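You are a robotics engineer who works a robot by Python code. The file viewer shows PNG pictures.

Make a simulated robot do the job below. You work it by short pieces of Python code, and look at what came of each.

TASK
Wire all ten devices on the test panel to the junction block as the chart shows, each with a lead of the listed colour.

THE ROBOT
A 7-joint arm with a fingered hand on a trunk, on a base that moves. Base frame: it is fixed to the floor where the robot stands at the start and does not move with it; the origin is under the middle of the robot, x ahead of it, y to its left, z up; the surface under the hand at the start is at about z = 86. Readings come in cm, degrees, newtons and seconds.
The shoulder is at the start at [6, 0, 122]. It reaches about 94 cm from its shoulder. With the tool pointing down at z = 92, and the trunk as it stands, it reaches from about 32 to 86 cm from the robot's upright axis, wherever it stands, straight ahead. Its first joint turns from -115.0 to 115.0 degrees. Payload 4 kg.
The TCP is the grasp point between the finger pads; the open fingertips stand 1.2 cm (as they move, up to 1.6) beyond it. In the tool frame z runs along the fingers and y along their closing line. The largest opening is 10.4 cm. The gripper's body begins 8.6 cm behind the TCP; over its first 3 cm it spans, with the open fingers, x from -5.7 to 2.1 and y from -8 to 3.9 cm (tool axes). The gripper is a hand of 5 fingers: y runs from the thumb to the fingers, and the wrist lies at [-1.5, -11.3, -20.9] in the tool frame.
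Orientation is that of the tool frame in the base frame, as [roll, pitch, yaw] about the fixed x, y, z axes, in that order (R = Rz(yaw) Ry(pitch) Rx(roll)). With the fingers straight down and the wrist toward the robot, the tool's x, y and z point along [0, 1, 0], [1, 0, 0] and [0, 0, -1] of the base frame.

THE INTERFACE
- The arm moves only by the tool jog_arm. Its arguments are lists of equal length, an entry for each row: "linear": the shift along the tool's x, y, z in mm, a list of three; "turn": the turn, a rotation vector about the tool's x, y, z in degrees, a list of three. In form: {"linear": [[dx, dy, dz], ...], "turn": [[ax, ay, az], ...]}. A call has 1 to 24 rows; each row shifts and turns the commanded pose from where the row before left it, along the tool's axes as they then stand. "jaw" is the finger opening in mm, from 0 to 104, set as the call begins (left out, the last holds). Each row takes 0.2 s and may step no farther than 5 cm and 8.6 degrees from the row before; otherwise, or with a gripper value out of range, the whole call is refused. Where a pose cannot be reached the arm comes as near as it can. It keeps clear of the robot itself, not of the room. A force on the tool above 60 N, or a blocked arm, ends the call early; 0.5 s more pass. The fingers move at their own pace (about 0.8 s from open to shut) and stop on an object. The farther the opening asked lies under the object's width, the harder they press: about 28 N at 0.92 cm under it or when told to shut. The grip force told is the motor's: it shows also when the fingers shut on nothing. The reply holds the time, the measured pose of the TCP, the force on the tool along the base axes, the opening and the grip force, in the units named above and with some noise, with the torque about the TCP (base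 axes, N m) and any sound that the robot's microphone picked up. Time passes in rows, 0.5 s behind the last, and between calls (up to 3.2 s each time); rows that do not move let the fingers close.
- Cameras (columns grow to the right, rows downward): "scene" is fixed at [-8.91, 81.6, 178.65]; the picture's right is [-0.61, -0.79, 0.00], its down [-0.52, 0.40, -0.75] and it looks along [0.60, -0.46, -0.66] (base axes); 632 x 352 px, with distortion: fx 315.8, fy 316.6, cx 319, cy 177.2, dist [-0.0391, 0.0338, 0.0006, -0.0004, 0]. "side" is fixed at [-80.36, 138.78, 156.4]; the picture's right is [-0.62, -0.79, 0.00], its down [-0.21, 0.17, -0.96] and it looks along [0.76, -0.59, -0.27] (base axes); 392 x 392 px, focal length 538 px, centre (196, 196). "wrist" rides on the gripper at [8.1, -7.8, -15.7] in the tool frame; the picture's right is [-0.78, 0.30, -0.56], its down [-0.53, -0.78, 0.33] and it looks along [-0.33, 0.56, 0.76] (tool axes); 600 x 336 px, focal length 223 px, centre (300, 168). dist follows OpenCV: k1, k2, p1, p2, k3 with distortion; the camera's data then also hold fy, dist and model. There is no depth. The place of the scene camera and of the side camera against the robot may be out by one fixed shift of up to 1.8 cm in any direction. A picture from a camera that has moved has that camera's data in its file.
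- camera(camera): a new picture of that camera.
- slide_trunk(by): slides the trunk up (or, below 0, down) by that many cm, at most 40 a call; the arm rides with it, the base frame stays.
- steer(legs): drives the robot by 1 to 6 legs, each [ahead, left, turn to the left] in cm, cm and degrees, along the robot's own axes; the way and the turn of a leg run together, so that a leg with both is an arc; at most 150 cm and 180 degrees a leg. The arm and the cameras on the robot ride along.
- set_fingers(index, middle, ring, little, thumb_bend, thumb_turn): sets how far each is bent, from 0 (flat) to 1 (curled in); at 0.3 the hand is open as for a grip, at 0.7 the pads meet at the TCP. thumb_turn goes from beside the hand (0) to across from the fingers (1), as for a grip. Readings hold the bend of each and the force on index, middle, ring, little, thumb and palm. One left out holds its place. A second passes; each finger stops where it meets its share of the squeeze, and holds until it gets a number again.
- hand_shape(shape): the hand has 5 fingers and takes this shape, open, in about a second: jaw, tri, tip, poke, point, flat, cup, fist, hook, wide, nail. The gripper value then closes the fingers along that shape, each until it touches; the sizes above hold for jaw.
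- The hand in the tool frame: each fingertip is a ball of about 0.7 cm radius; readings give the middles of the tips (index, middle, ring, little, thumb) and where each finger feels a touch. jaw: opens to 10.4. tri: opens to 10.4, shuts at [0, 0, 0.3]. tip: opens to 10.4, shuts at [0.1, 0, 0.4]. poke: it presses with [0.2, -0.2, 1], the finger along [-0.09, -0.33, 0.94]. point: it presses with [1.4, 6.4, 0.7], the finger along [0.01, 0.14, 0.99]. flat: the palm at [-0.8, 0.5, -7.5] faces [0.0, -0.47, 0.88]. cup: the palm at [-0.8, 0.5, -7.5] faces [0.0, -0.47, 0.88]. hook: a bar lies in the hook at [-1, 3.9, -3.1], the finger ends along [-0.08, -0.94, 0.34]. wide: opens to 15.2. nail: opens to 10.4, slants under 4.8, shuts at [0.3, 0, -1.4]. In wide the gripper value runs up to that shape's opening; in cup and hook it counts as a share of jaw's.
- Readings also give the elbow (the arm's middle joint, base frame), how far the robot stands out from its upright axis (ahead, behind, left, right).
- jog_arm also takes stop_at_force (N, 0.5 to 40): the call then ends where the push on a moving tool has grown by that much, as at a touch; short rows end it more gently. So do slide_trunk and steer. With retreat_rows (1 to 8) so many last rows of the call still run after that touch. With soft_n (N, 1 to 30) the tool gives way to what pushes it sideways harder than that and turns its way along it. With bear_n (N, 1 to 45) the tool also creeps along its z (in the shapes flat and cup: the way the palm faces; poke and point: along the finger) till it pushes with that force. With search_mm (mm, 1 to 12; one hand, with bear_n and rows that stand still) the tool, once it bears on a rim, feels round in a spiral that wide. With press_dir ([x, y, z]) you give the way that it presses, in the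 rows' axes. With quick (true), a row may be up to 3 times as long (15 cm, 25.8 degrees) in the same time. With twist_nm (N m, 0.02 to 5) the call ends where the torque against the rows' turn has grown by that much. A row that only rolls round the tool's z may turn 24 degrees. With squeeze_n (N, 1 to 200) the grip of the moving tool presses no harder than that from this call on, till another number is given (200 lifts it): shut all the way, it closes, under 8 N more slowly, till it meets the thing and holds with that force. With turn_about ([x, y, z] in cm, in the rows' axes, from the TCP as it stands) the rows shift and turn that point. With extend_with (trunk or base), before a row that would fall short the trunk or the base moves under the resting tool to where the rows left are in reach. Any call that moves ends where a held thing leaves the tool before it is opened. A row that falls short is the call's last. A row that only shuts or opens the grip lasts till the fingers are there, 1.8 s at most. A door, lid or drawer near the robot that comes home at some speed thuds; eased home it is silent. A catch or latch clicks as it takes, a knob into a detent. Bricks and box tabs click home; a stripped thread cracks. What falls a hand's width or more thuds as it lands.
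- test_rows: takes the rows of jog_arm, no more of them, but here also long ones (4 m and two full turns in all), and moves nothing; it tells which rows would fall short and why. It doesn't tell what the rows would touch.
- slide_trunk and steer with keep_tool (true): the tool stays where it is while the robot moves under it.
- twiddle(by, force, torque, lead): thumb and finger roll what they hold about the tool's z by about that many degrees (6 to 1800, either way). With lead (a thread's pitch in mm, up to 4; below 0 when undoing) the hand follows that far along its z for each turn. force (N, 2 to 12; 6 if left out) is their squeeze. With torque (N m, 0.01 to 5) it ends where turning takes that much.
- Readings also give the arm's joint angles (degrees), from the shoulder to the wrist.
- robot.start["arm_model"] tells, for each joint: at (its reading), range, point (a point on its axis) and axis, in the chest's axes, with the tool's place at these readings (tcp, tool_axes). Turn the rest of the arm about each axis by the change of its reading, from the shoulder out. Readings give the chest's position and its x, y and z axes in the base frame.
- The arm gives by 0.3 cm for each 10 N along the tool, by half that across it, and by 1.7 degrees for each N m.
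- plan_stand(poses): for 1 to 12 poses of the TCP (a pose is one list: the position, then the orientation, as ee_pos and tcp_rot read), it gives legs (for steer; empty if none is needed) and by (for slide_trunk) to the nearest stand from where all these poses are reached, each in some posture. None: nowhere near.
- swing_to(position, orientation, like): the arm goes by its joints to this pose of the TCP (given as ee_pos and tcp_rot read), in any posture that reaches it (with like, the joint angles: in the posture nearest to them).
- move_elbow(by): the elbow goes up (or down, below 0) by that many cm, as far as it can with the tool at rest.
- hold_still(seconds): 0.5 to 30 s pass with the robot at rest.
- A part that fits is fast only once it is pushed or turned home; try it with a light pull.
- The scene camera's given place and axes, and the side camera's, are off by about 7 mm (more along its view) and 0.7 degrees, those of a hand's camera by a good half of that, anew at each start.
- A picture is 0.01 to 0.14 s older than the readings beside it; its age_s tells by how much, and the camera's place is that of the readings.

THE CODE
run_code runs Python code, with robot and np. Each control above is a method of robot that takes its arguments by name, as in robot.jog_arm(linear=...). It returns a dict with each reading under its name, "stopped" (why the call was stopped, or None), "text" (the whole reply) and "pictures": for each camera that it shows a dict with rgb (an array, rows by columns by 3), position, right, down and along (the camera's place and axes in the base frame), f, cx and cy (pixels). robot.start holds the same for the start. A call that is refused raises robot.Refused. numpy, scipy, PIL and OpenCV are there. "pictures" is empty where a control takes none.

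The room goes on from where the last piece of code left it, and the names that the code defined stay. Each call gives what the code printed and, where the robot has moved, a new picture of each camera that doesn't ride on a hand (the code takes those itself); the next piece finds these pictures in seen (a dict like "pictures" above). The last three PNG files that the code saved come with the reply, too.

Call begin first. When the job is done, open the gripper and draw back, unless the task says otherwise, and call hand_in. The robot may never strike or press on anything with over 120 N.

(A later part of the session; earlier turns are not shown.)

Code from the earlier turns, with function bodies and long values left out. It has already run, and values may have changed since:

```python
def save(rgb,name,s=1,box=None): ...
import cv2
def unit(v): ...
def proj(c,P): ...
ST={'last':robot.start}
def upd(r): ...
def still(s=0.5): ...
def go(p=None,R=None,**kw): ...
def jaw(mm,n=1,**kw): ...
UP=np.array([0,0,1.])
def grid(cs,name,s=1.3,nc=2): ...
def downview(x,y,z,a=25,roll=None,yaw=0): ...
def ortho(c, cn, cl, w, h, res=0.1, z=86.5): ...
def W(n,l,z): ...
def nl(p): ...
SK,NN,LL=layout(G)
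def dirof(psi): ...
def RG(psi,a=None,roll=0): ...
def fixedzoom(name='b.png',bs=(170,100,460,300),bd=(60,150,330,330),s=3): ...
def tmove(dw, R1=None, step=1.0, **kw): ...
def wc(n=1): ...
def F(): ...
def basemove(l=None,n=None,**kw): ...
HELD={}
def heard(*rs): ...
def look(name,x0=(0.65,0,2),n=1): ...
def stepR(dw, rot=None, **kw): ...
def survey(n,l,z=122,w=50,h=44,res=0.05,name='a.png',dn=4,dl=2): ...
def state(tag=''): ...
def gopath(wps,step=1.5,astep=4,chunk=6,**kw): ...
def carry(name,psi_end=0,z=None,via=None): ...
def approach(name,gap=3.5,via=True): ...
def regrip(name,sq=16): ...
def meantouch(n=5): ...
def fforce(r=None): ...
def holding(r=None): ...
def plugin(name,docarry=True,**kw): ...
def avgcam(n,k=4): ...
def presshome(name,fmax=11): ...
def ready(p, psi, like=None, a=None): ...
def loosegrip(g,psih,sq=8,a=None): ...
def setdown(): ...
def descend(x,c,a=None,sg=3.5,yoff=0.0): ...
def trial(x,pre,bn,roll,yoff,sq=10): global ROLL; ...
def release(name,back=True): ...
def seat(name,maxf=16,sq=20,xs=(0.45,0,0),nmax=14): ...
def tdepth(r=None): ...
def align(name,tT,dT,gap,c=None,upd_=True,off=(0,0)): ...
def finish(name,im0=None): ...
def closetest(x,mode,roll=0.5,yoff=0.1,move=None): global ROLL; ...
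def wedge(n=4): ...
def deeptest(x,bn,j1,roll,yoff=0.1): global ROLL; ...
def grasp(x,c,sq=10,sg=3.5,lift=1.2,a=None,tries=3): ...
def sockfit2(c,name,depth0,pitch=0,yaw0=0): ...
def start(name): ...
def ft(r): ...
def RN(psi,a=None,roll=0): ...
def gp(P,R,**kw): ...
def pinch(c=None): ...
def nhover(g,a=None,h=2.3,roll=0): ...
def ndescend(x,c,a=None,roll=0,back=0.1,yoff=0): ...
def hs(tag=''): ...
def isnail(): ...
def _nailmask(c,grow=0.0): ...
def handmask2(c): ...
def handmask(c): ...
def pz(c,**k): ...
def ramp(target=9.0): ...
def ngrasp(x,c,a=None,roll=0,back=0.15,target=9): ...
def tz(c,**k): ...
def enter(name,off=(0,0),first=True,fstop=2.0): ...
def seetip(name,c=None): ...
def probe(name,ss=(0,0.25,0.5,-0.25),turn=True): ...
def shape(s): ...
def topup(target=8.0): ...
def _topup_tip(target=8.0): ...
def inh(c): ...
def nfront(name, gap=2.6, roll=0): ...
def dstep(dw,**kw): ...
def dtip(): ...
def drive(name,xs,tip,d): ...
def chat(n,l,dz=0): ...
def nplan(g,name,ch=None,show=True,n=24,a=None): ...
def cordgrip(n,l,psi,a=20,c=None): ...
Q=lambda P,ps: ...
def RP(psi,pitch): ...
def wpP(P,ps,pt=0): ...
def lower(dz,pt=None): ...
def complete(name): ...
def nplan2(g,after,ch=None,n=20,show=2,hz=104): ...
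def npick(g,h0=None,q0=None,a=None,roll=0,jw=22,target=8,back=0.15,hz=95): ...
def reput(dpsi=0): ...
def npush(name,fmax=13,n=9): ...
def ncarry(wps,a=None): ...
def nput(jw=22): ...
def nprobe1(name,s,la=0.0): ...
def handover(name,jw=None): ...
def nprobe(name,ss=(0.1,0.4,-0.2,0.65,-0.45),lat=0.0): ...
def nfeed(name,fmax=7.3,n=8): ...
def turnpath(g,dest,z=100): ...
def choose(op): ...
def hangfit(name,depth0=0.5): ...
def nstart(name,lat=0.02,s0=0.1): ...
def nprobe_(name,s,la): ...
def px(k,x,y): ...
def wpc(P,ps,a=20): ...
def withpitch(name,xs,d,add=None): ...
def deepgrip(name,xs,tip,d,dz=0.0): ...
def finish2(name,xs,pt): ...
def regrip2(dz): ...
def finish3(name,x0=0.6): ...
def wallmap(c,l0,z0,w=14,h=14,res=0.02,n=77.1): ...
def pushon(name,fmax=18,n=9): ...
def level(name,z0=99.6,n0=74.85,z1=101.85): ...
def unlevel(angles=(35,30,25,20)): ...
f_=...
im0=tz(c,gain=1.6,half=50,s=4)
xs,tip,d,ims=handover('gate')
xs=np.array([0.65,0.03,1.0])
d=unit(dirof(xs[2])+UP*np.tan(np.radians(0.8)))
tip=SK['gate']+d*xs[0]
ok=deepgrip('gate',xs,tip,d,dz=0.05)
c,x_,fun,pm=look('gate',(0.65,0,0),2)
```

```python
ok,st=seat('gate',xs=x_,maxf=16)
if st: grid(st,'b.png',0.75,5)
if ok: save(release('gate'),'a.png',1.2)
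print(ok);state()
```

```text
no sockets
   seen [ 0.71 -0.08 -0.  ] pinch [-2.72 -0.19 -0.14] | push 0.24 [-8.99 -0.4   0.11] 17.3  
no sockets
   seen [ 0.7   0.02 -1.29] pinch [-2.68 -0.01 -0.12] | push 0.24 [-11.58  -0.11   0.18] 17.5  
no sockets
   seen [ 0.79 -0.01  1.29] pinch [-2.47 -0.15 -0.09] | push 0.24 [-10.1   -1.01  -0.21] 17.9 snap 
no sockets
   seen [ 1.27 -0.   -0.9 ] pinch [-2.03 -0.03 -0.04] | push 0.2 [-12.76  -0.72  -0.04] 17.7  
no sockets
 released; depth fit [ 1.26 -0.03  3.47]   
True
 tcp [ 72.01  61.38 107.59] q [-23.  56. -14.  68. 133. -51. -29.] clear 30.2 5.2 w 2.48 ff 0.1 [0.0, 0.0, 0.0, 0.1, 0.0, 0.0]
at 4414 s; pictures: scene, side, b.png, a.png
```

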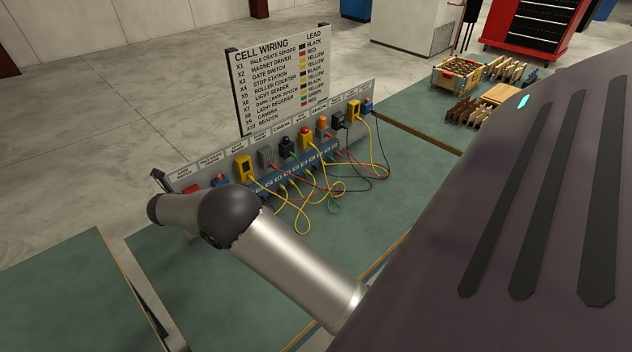

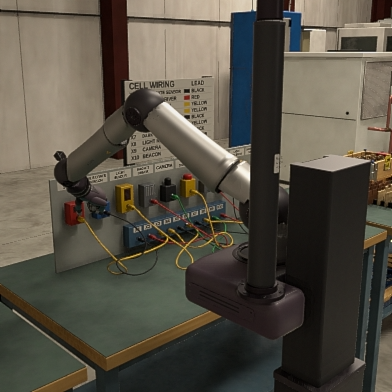

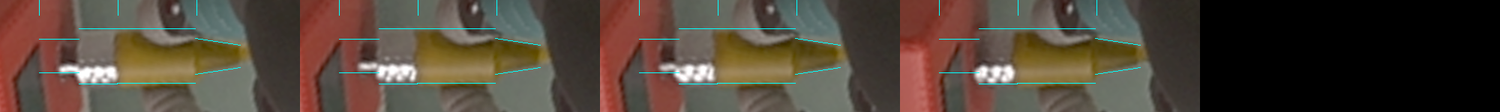

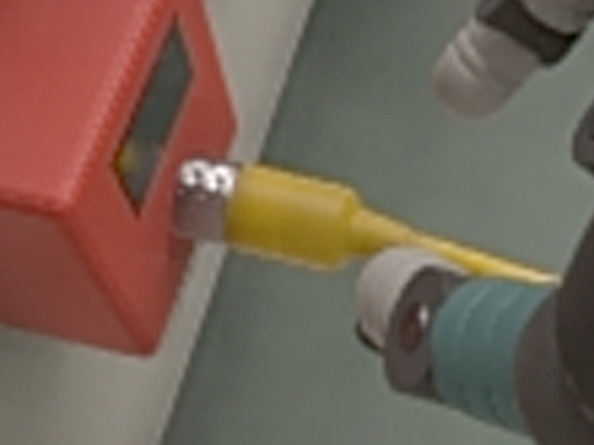

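```python
tmove(UP*3-NN*0.5,step=1.5);Ri=RG(0,35,0);INS={}
def inspect_at(l):
    go(W(72,l,110.5),Ri,step=2,stop_at_force=4);still();c=wc(4);INS[l]=c;print(l,nl(c['position']),ST['last']['stopped'],heard(ST['last']))
basemove(l=50,n=-2.5,keep_tool=True);inspect_at(52);inspect_at(42)
basemove(l=32,n=-2.5);inspect_at(32);inspect_at(23)
basemove(l=12,n=-2.5);inspect_at(13);inspect_at(3)
basemove(l=-10,n=-3);inspect_at(-7);inspect_at(-17)
basemove(l=-22,n=-3.3);inspect_at(-27)
def best(name):
    P=SK[name]-NN*1.5;b=None
    for l,c in INS.items():
        u,v=proj(c,P);hm=handmask2(c)
        if not(15<u<585 and 15<v<321) or hm[int(v),int(u)]: continue
        dl=nl(c['position']-P)[1];cost=abs(dl-7)+(20 if name[0]=='X' and any(abs(nl(c['position'])[1]+(nl(P)[1]-nl(c['position'])[1])*0.655-nl(SK[k])[1])<1.4 for k in SK if k[0]!='X') else 0)
        if b is None or cost<b[0]: b=(cost,c)
    return b[1]
def tile(name,c):
    # look-down rectified patch: socket face at the left line
    xs_=np.linspace(1.5,-5.5,350);ys=np.linspace(2,-2,200);X,Y=np.meshgrid(xs_,ys)
    P=SK[name]+X[...,None]*NN+Y[...,None]*LL;uv=proj(c,P.reshape(-1,3)).reshape(200,350,2).astype(np.float32)
    im=cv2.remap(c['rgb'],uv[...,0]-0.5,uv[...,1]-0.5,cv2.INTER_CUBIC);im=(255*(im/255.)**(1/1.6)).astype(np.uint8)
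    for x in(0,-1.05,-3.15): px_=int((1.5-x)*50);cv2.line(im,(px_,0),(px_,30),(0,255,255),1);cv2.line(im,(px_,170),(px_,200),(0,255,255),1)
    cv2.putText(im,name,(260,20),0,0.6,(255,255,255),2);return im
grid([tile(n,best(n)) for n in SK if n[0]!='X'],'a.png',1,4);grid([tile(n,best(n)) for n in SK if n[0]=='X'],'b.png',1,4)
```

```text
base [ -2.49  50.25  -0.33 122.66] None
52 [ 70.22  59.7  128.07] None 
42 [ 69.98  49.88 127.77] None 
base [ -2.53  31.94  -0.33 122.6 ] None
32 [ 70.13  39.86 127.99] None 
23 [ 70.13  30.72 127.97] None 
base [ -2.43  11.89  -0.33 122.56] None
13 [ 70.09  20.98 127.88] None 
3 [ 69.95  10.79 127.87] None 
base [ -3.02  -9.97  -0.31 122.64] None
-7 [ 70.06   0.75 128.05] None 
-17 [ 70.05  -9.18 127.95] None 
base [ -3.38 -22.03  -0.31 122.56] None
-27 [ 70.13 -19.33 127.79] None 
Traceback (most recent call last):
  File "code318", line 24, in <module>
    grid([tile(n,best(n)) for n in SK if n[0]!='X'],'a.png',1,4);grid([tile(n,best(n)) for n in SK if n[0]=='X'],'b.png',1,4)
                 ~~~~^^^
  File "code318", line 16, in best
    return b[1]
           ~^^^
TypeError: 'NoneType' object is not subscriptable
at 4466 s; pictures: scene, side
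```

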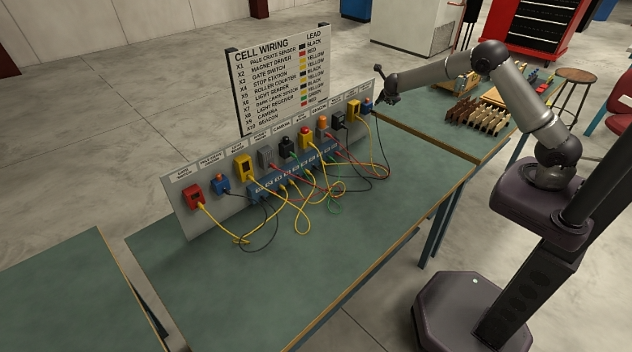

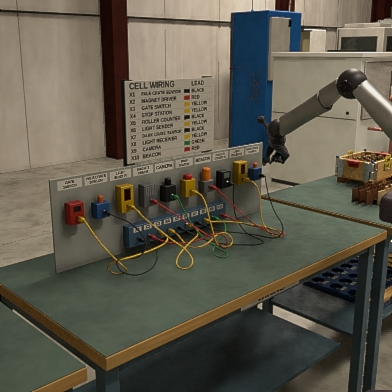

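```python
def best(name):
    P=SK[name]-NN*1.5;b=None
    for l,c in INS.items():
        u,v=proj(c,P);hm=handmask2(c)
        if not(8<u<592 and 8<v<333) or hm[int(v),int(u)]: continue
        cp=nl(c['position']);dl=cp[1]-nl(P)[1];cost=abs(dl-7)+(20 if name[0]=='X' and any(abs(cp[1]-dl*0.655-nl(SK[k])[1])<1.4 for k in SK if k[0]!='X') else 0)
        if b is None or cost<b[0]: b=(cost,c)
    return b and b[1]
grid([tile(n,best(n)) for n in SK if n[0]!='X' and best(n)],'a.png',1,4);grid([tile(n,best(n)) for n in SK if n[0]=='X' and best(n)],'b.png',1,4)
```

```text
at 4466 s; pictures: a.png, b.png
```

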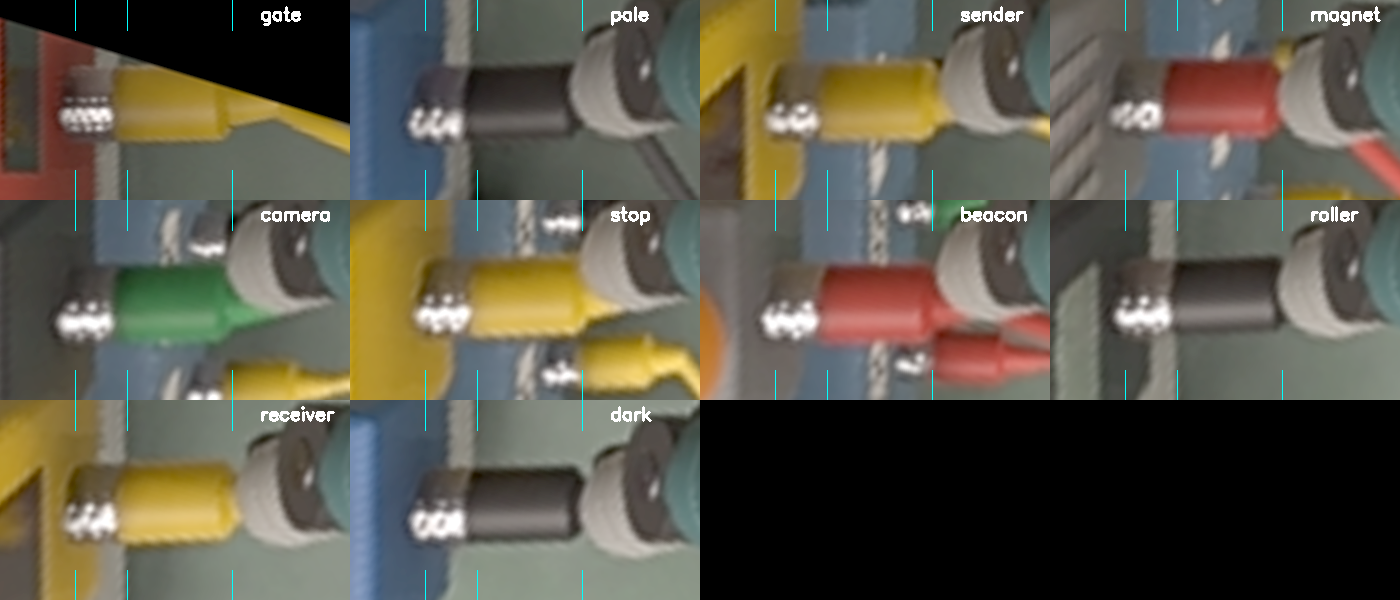

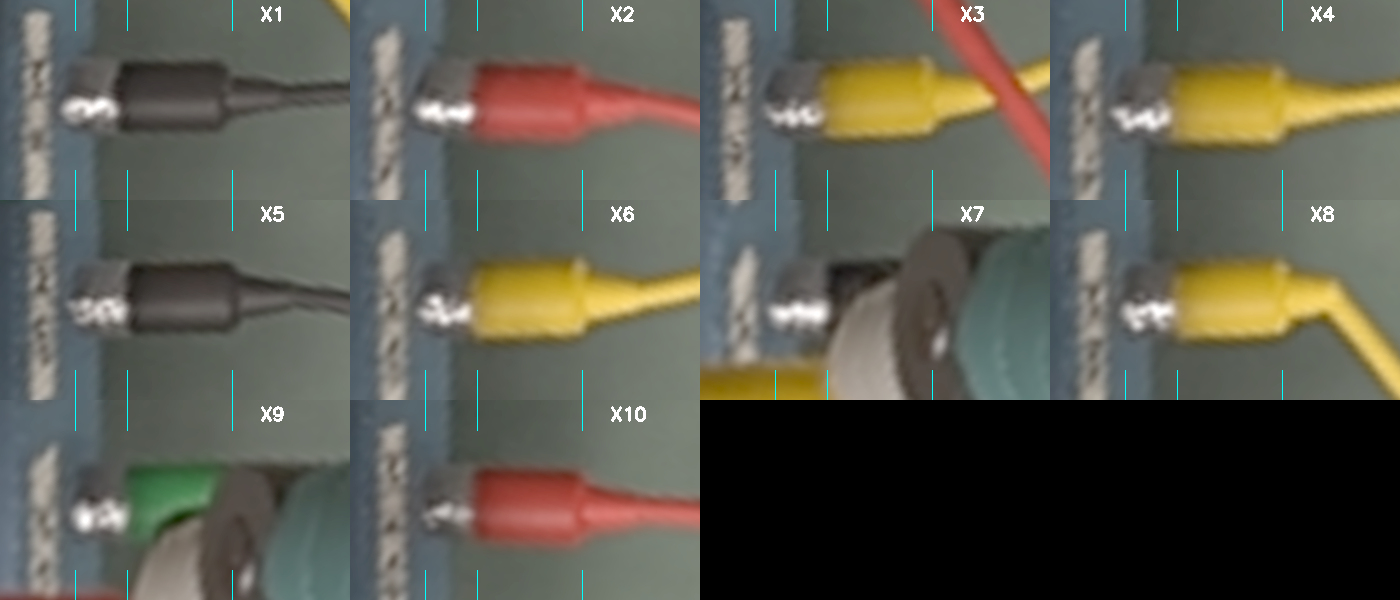

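```python
go(W(62,-25,116),step=2);go(W(50,-20,120),step=2)
basemove(l=18,n=-8)
go(*downview(44,42,130,25,30));still();cA=wc(3)
go(*downview(44,20,130,25,30));still();cB=wc(3)
go(*downview(44,-2,130,25,30));still();cC=wc(3);state()
def persp(c,l0,w=56):
    return ortho(c,72,l0,w,56,0.06,88)
save(np.hstack([persp(cA,42,60),persp(cC,-6,56)]),'a.png');save(persp(cB,16,66),'b.png',1.3)
fixedzoom('c.png',bs=(160,15,400,260),bd=(45,70,290,300),s=4)
```

```text
base [ -8.09  17.78  -0.31 122.56] None
 tcp [ 42.62  -4.41 110.96] q [ 66.  29.  44. 107. 146. -33. -81.] clear 49.9 24.4 w 2.48 ff 0.1 [0.0, 0.0, 0.1, 0.0, 0.0, 0.0]
at 4481 s; pictures: scene, side, a.png, b.png, c.png
```

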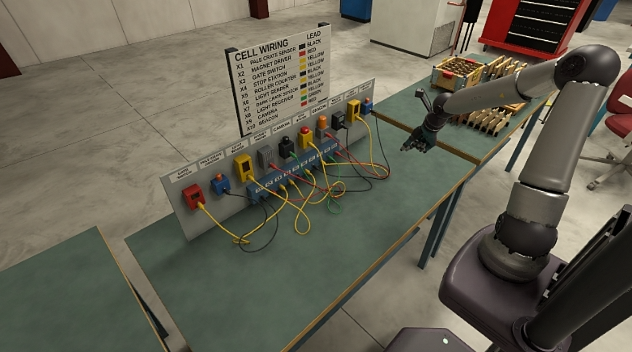

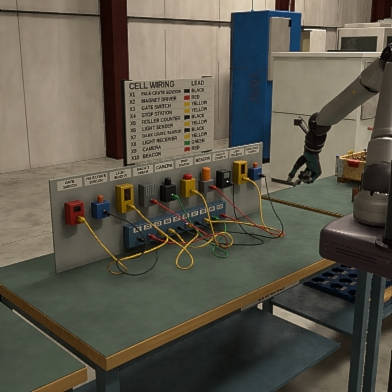

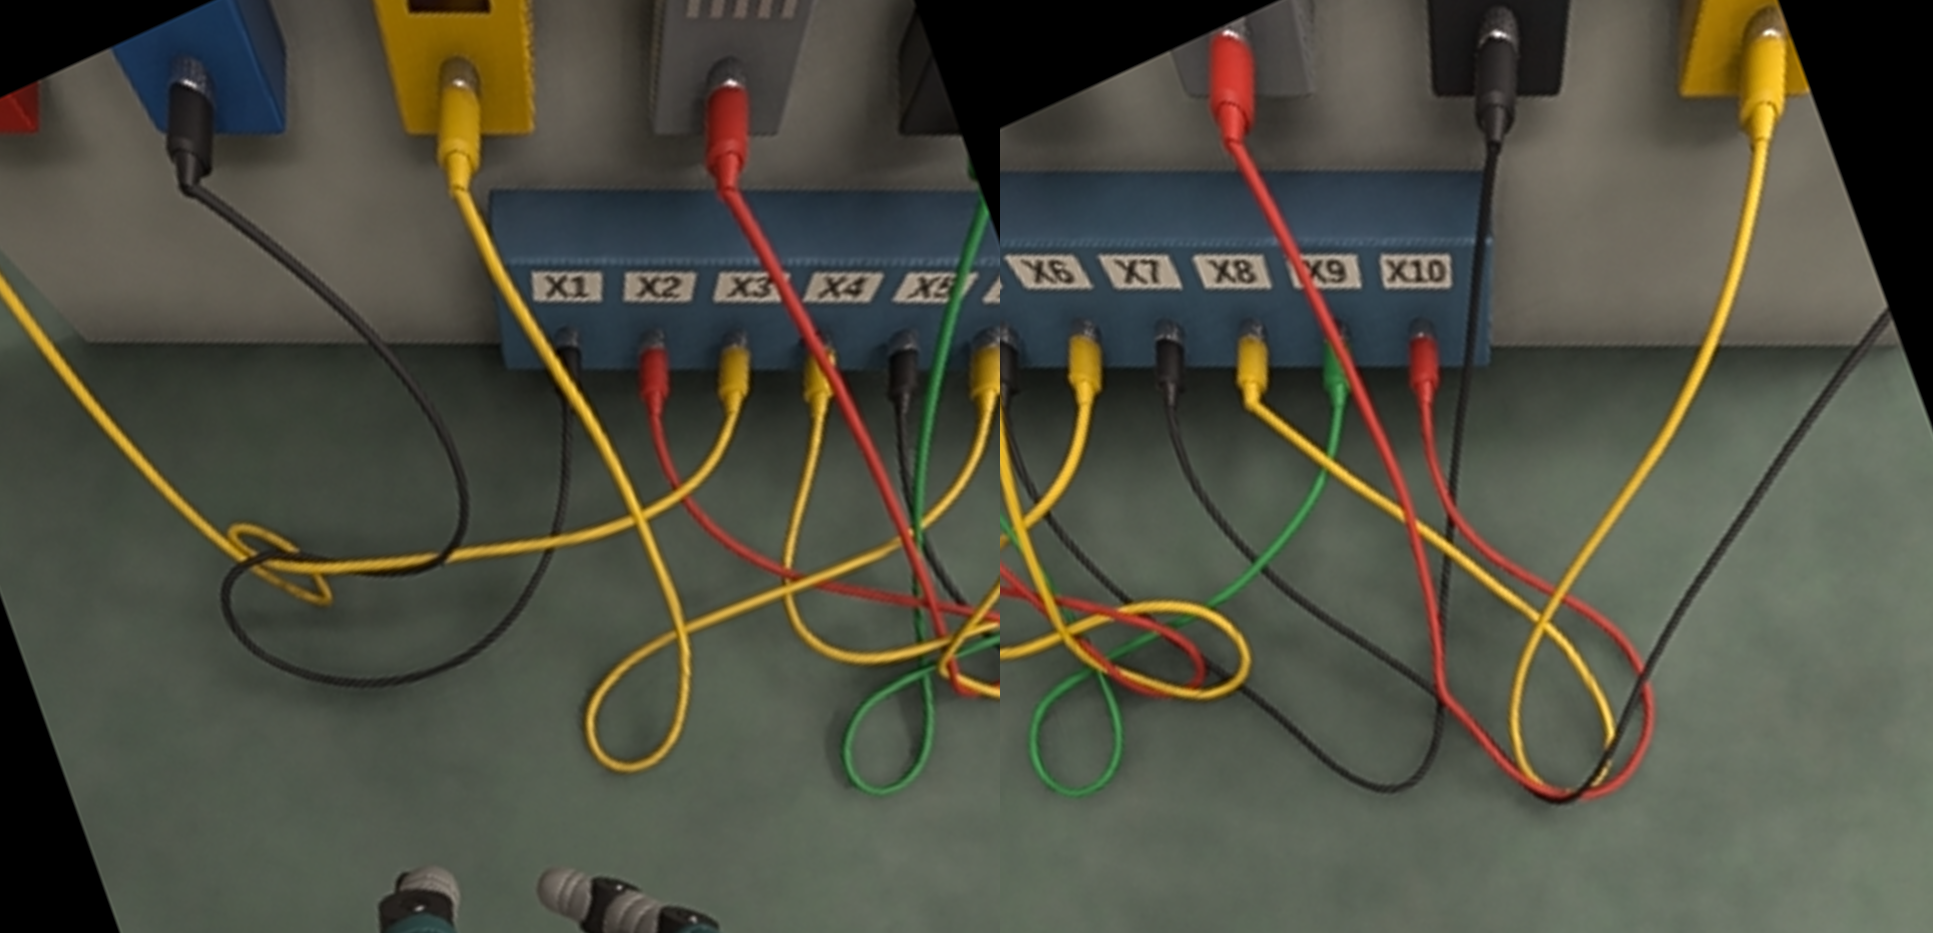

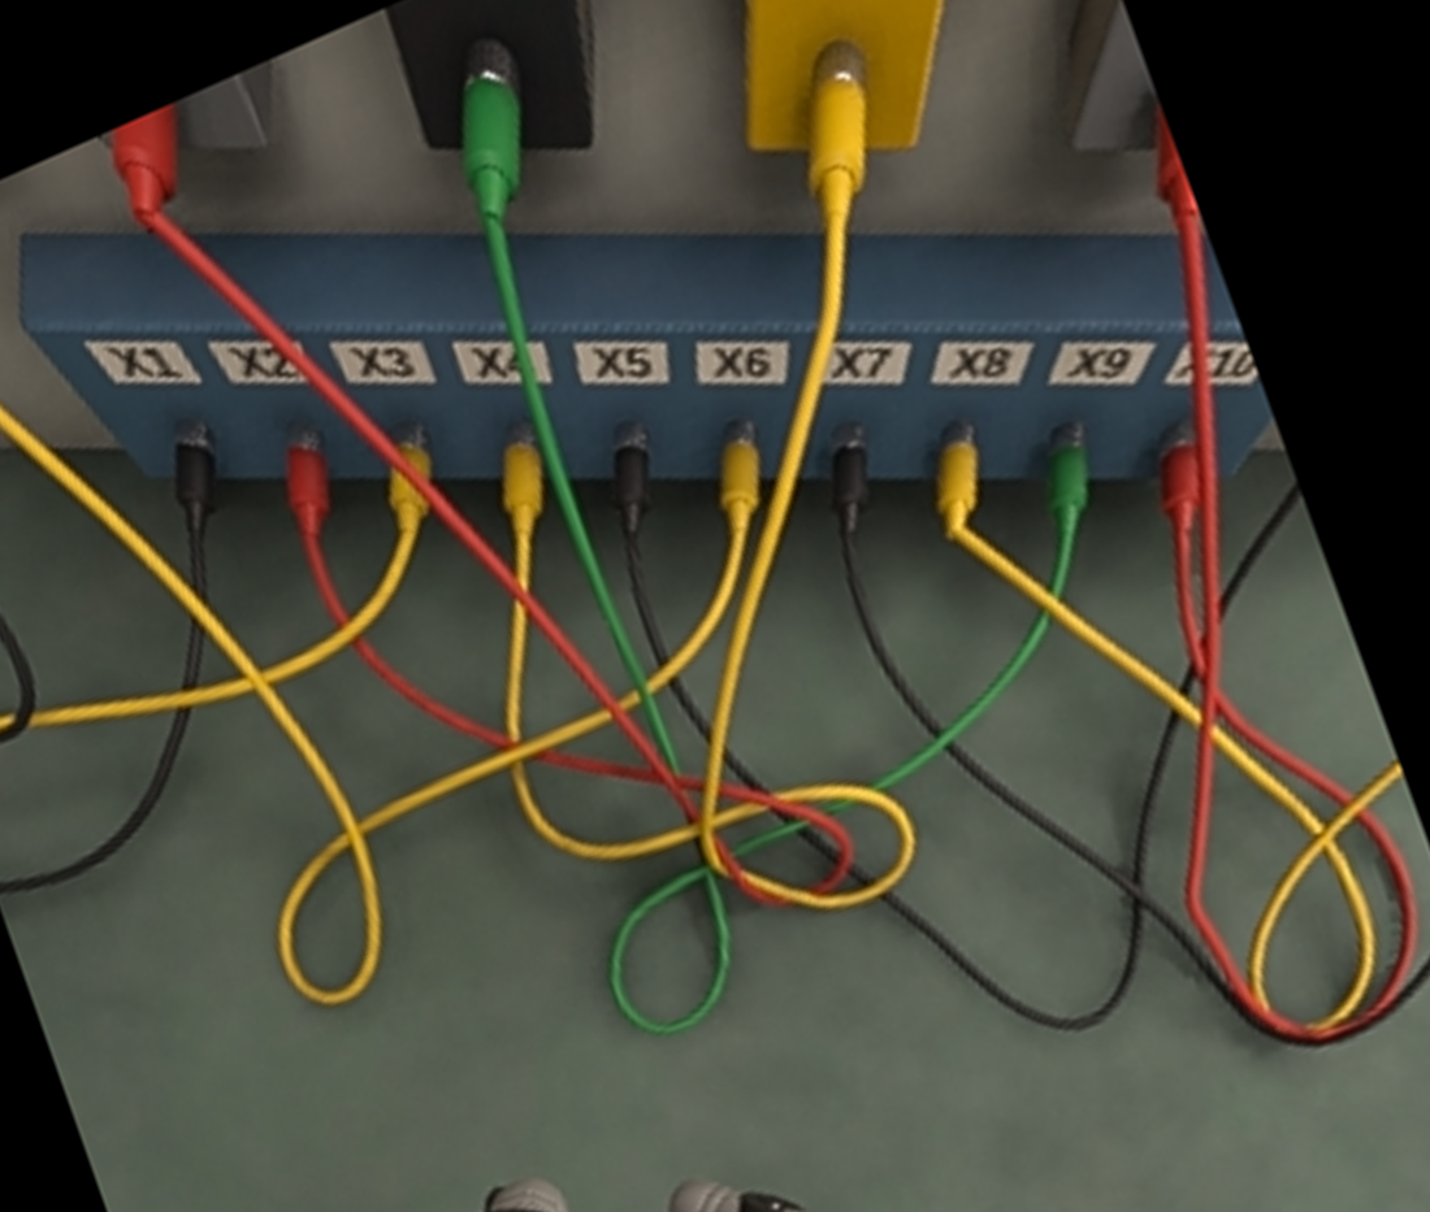

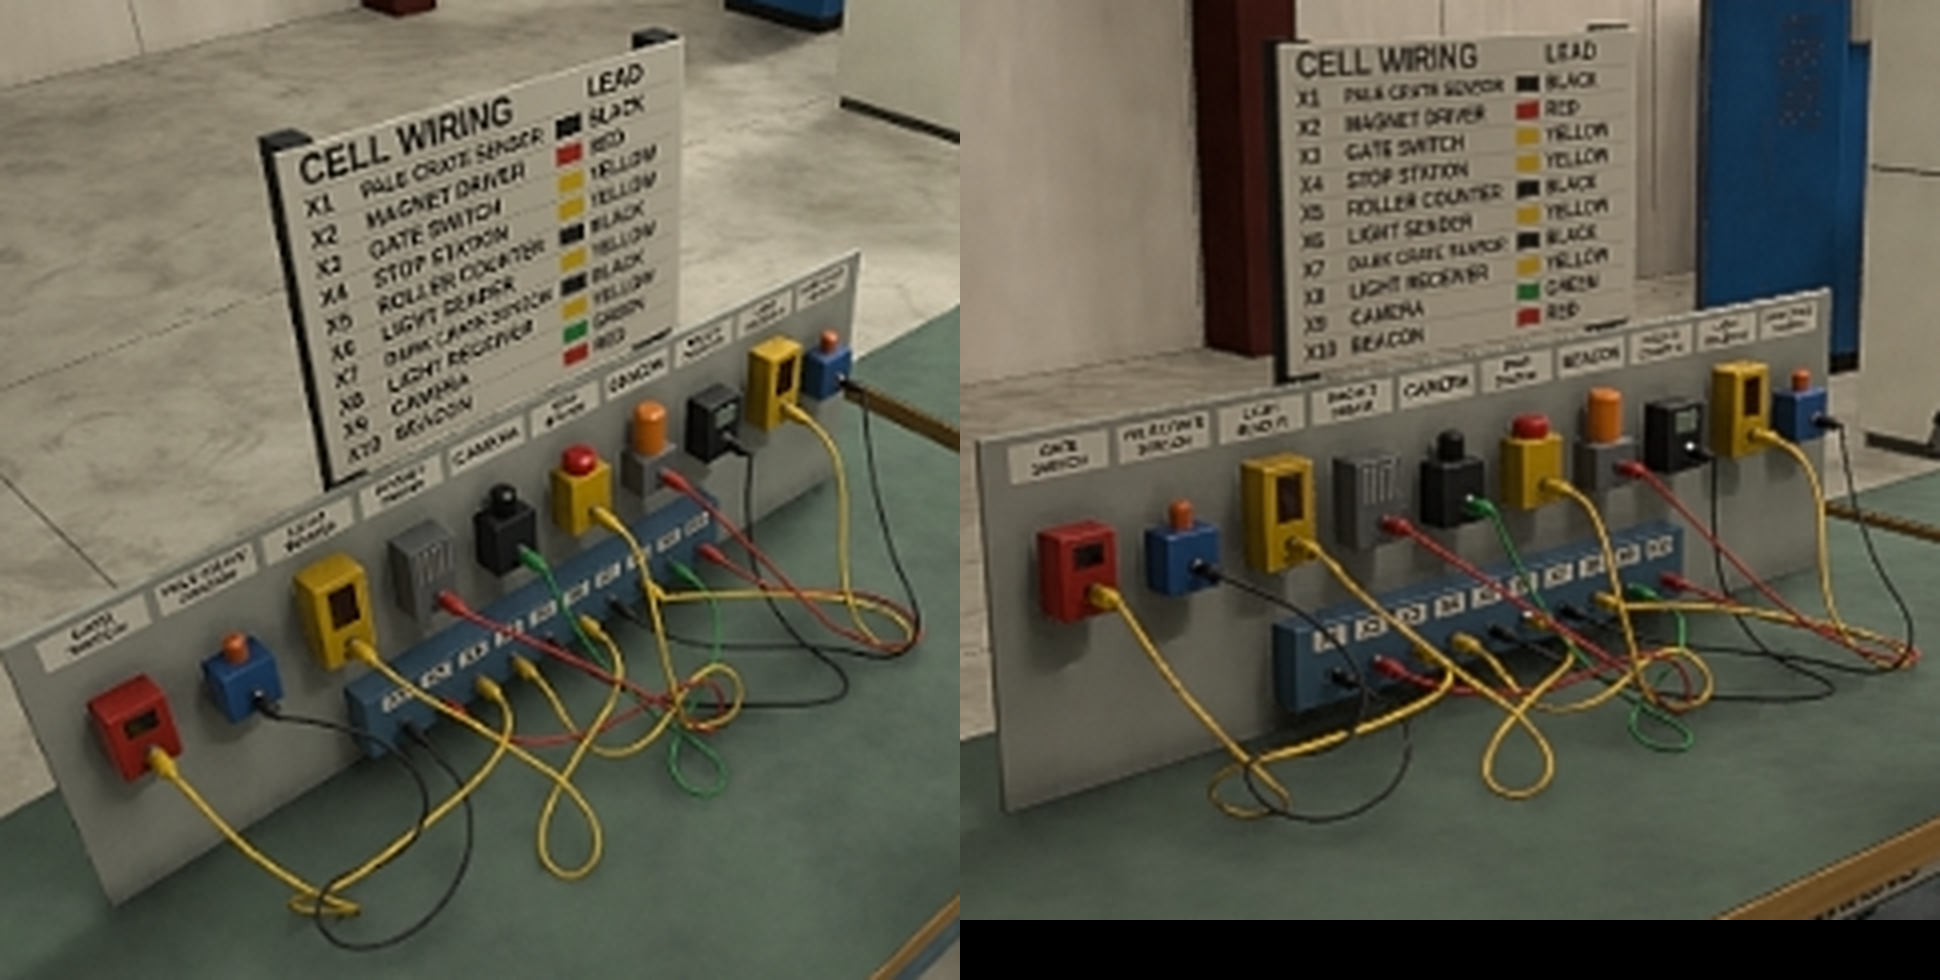

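```python
go(W(42,0,120),step=2);shape('jaw');jaw(100,5);basemove(n=-20,l=10)
r=upd(robot.hold_still(seconds=8));state();print(heard(r),r.get('sound'))
fixedzoom('c.png',bs=(160,70,400,260),bd=(45,140,290,300),s=4)
```

```text
base [-19.92   9.97  -0.31 122.5 ] None
 tcp [ 30.18  -7.6  119.93] q [ 83.  23.  70. 105. 147. -48. -76.] clear 59.2 33.4 w 9.76 ff 0.1 [0.1, 0.1, 0.0, 0.0, 0.0, 0.0]  
 None
at 4495 s; pictures: scene, side, c.png
```

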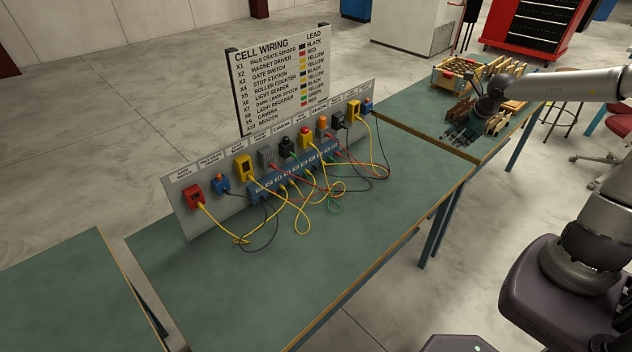

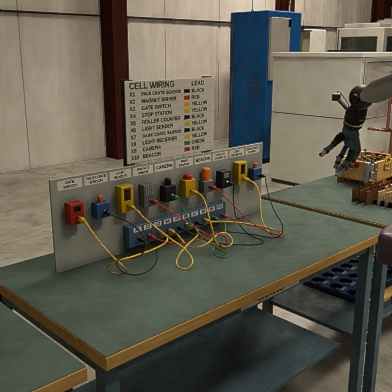

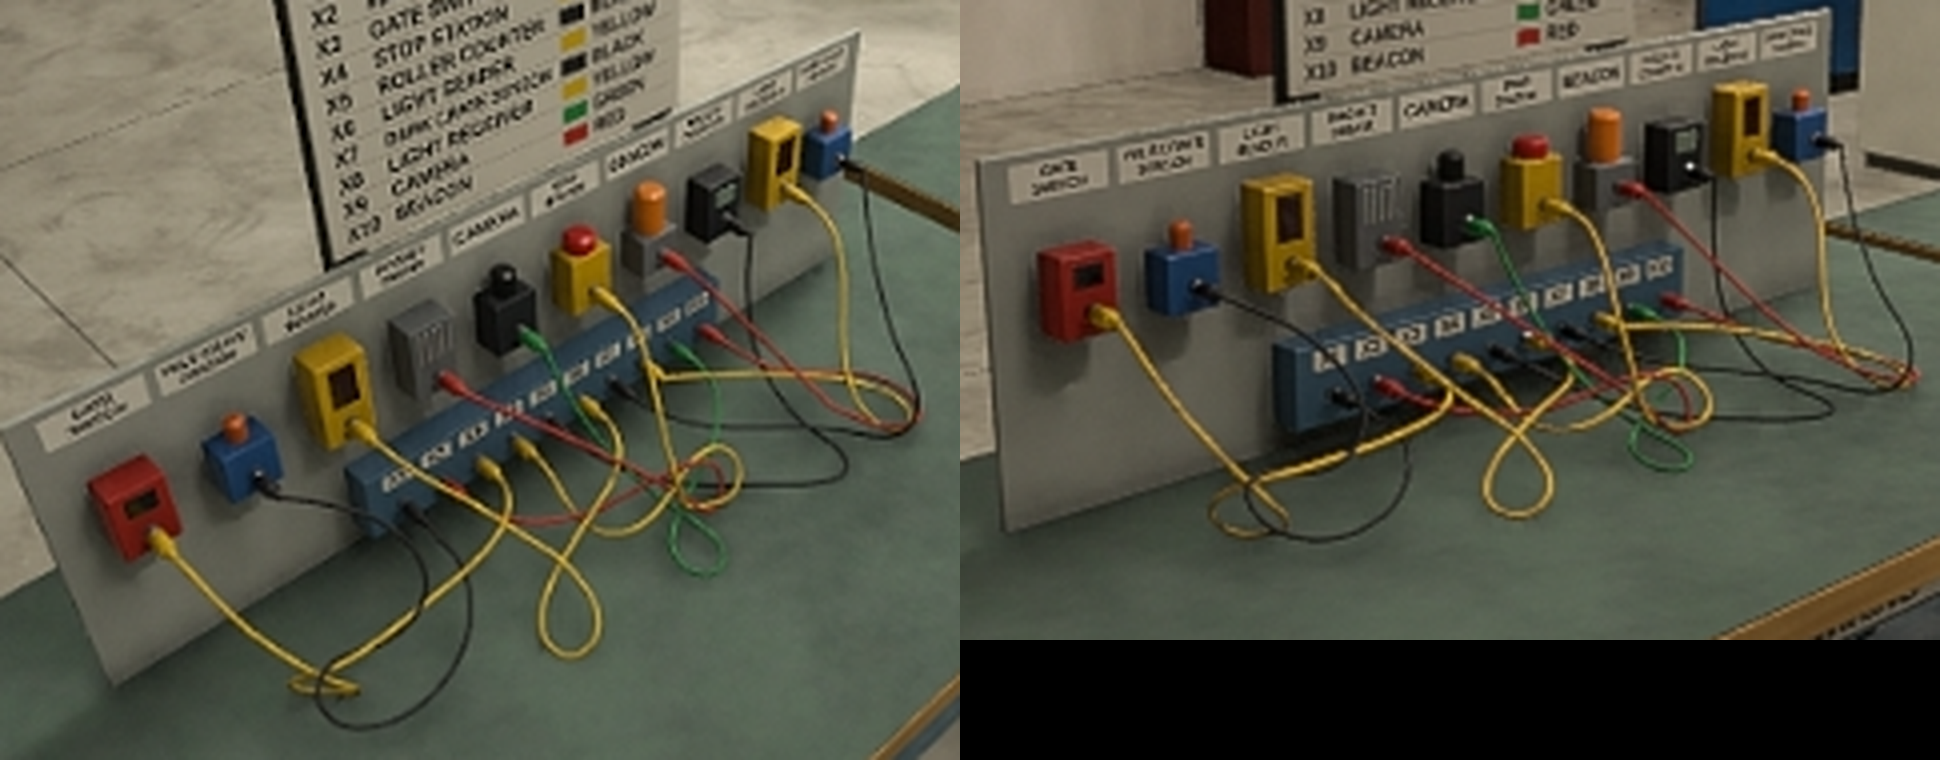

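Request:
hand_in()

```text
Handed in.
```

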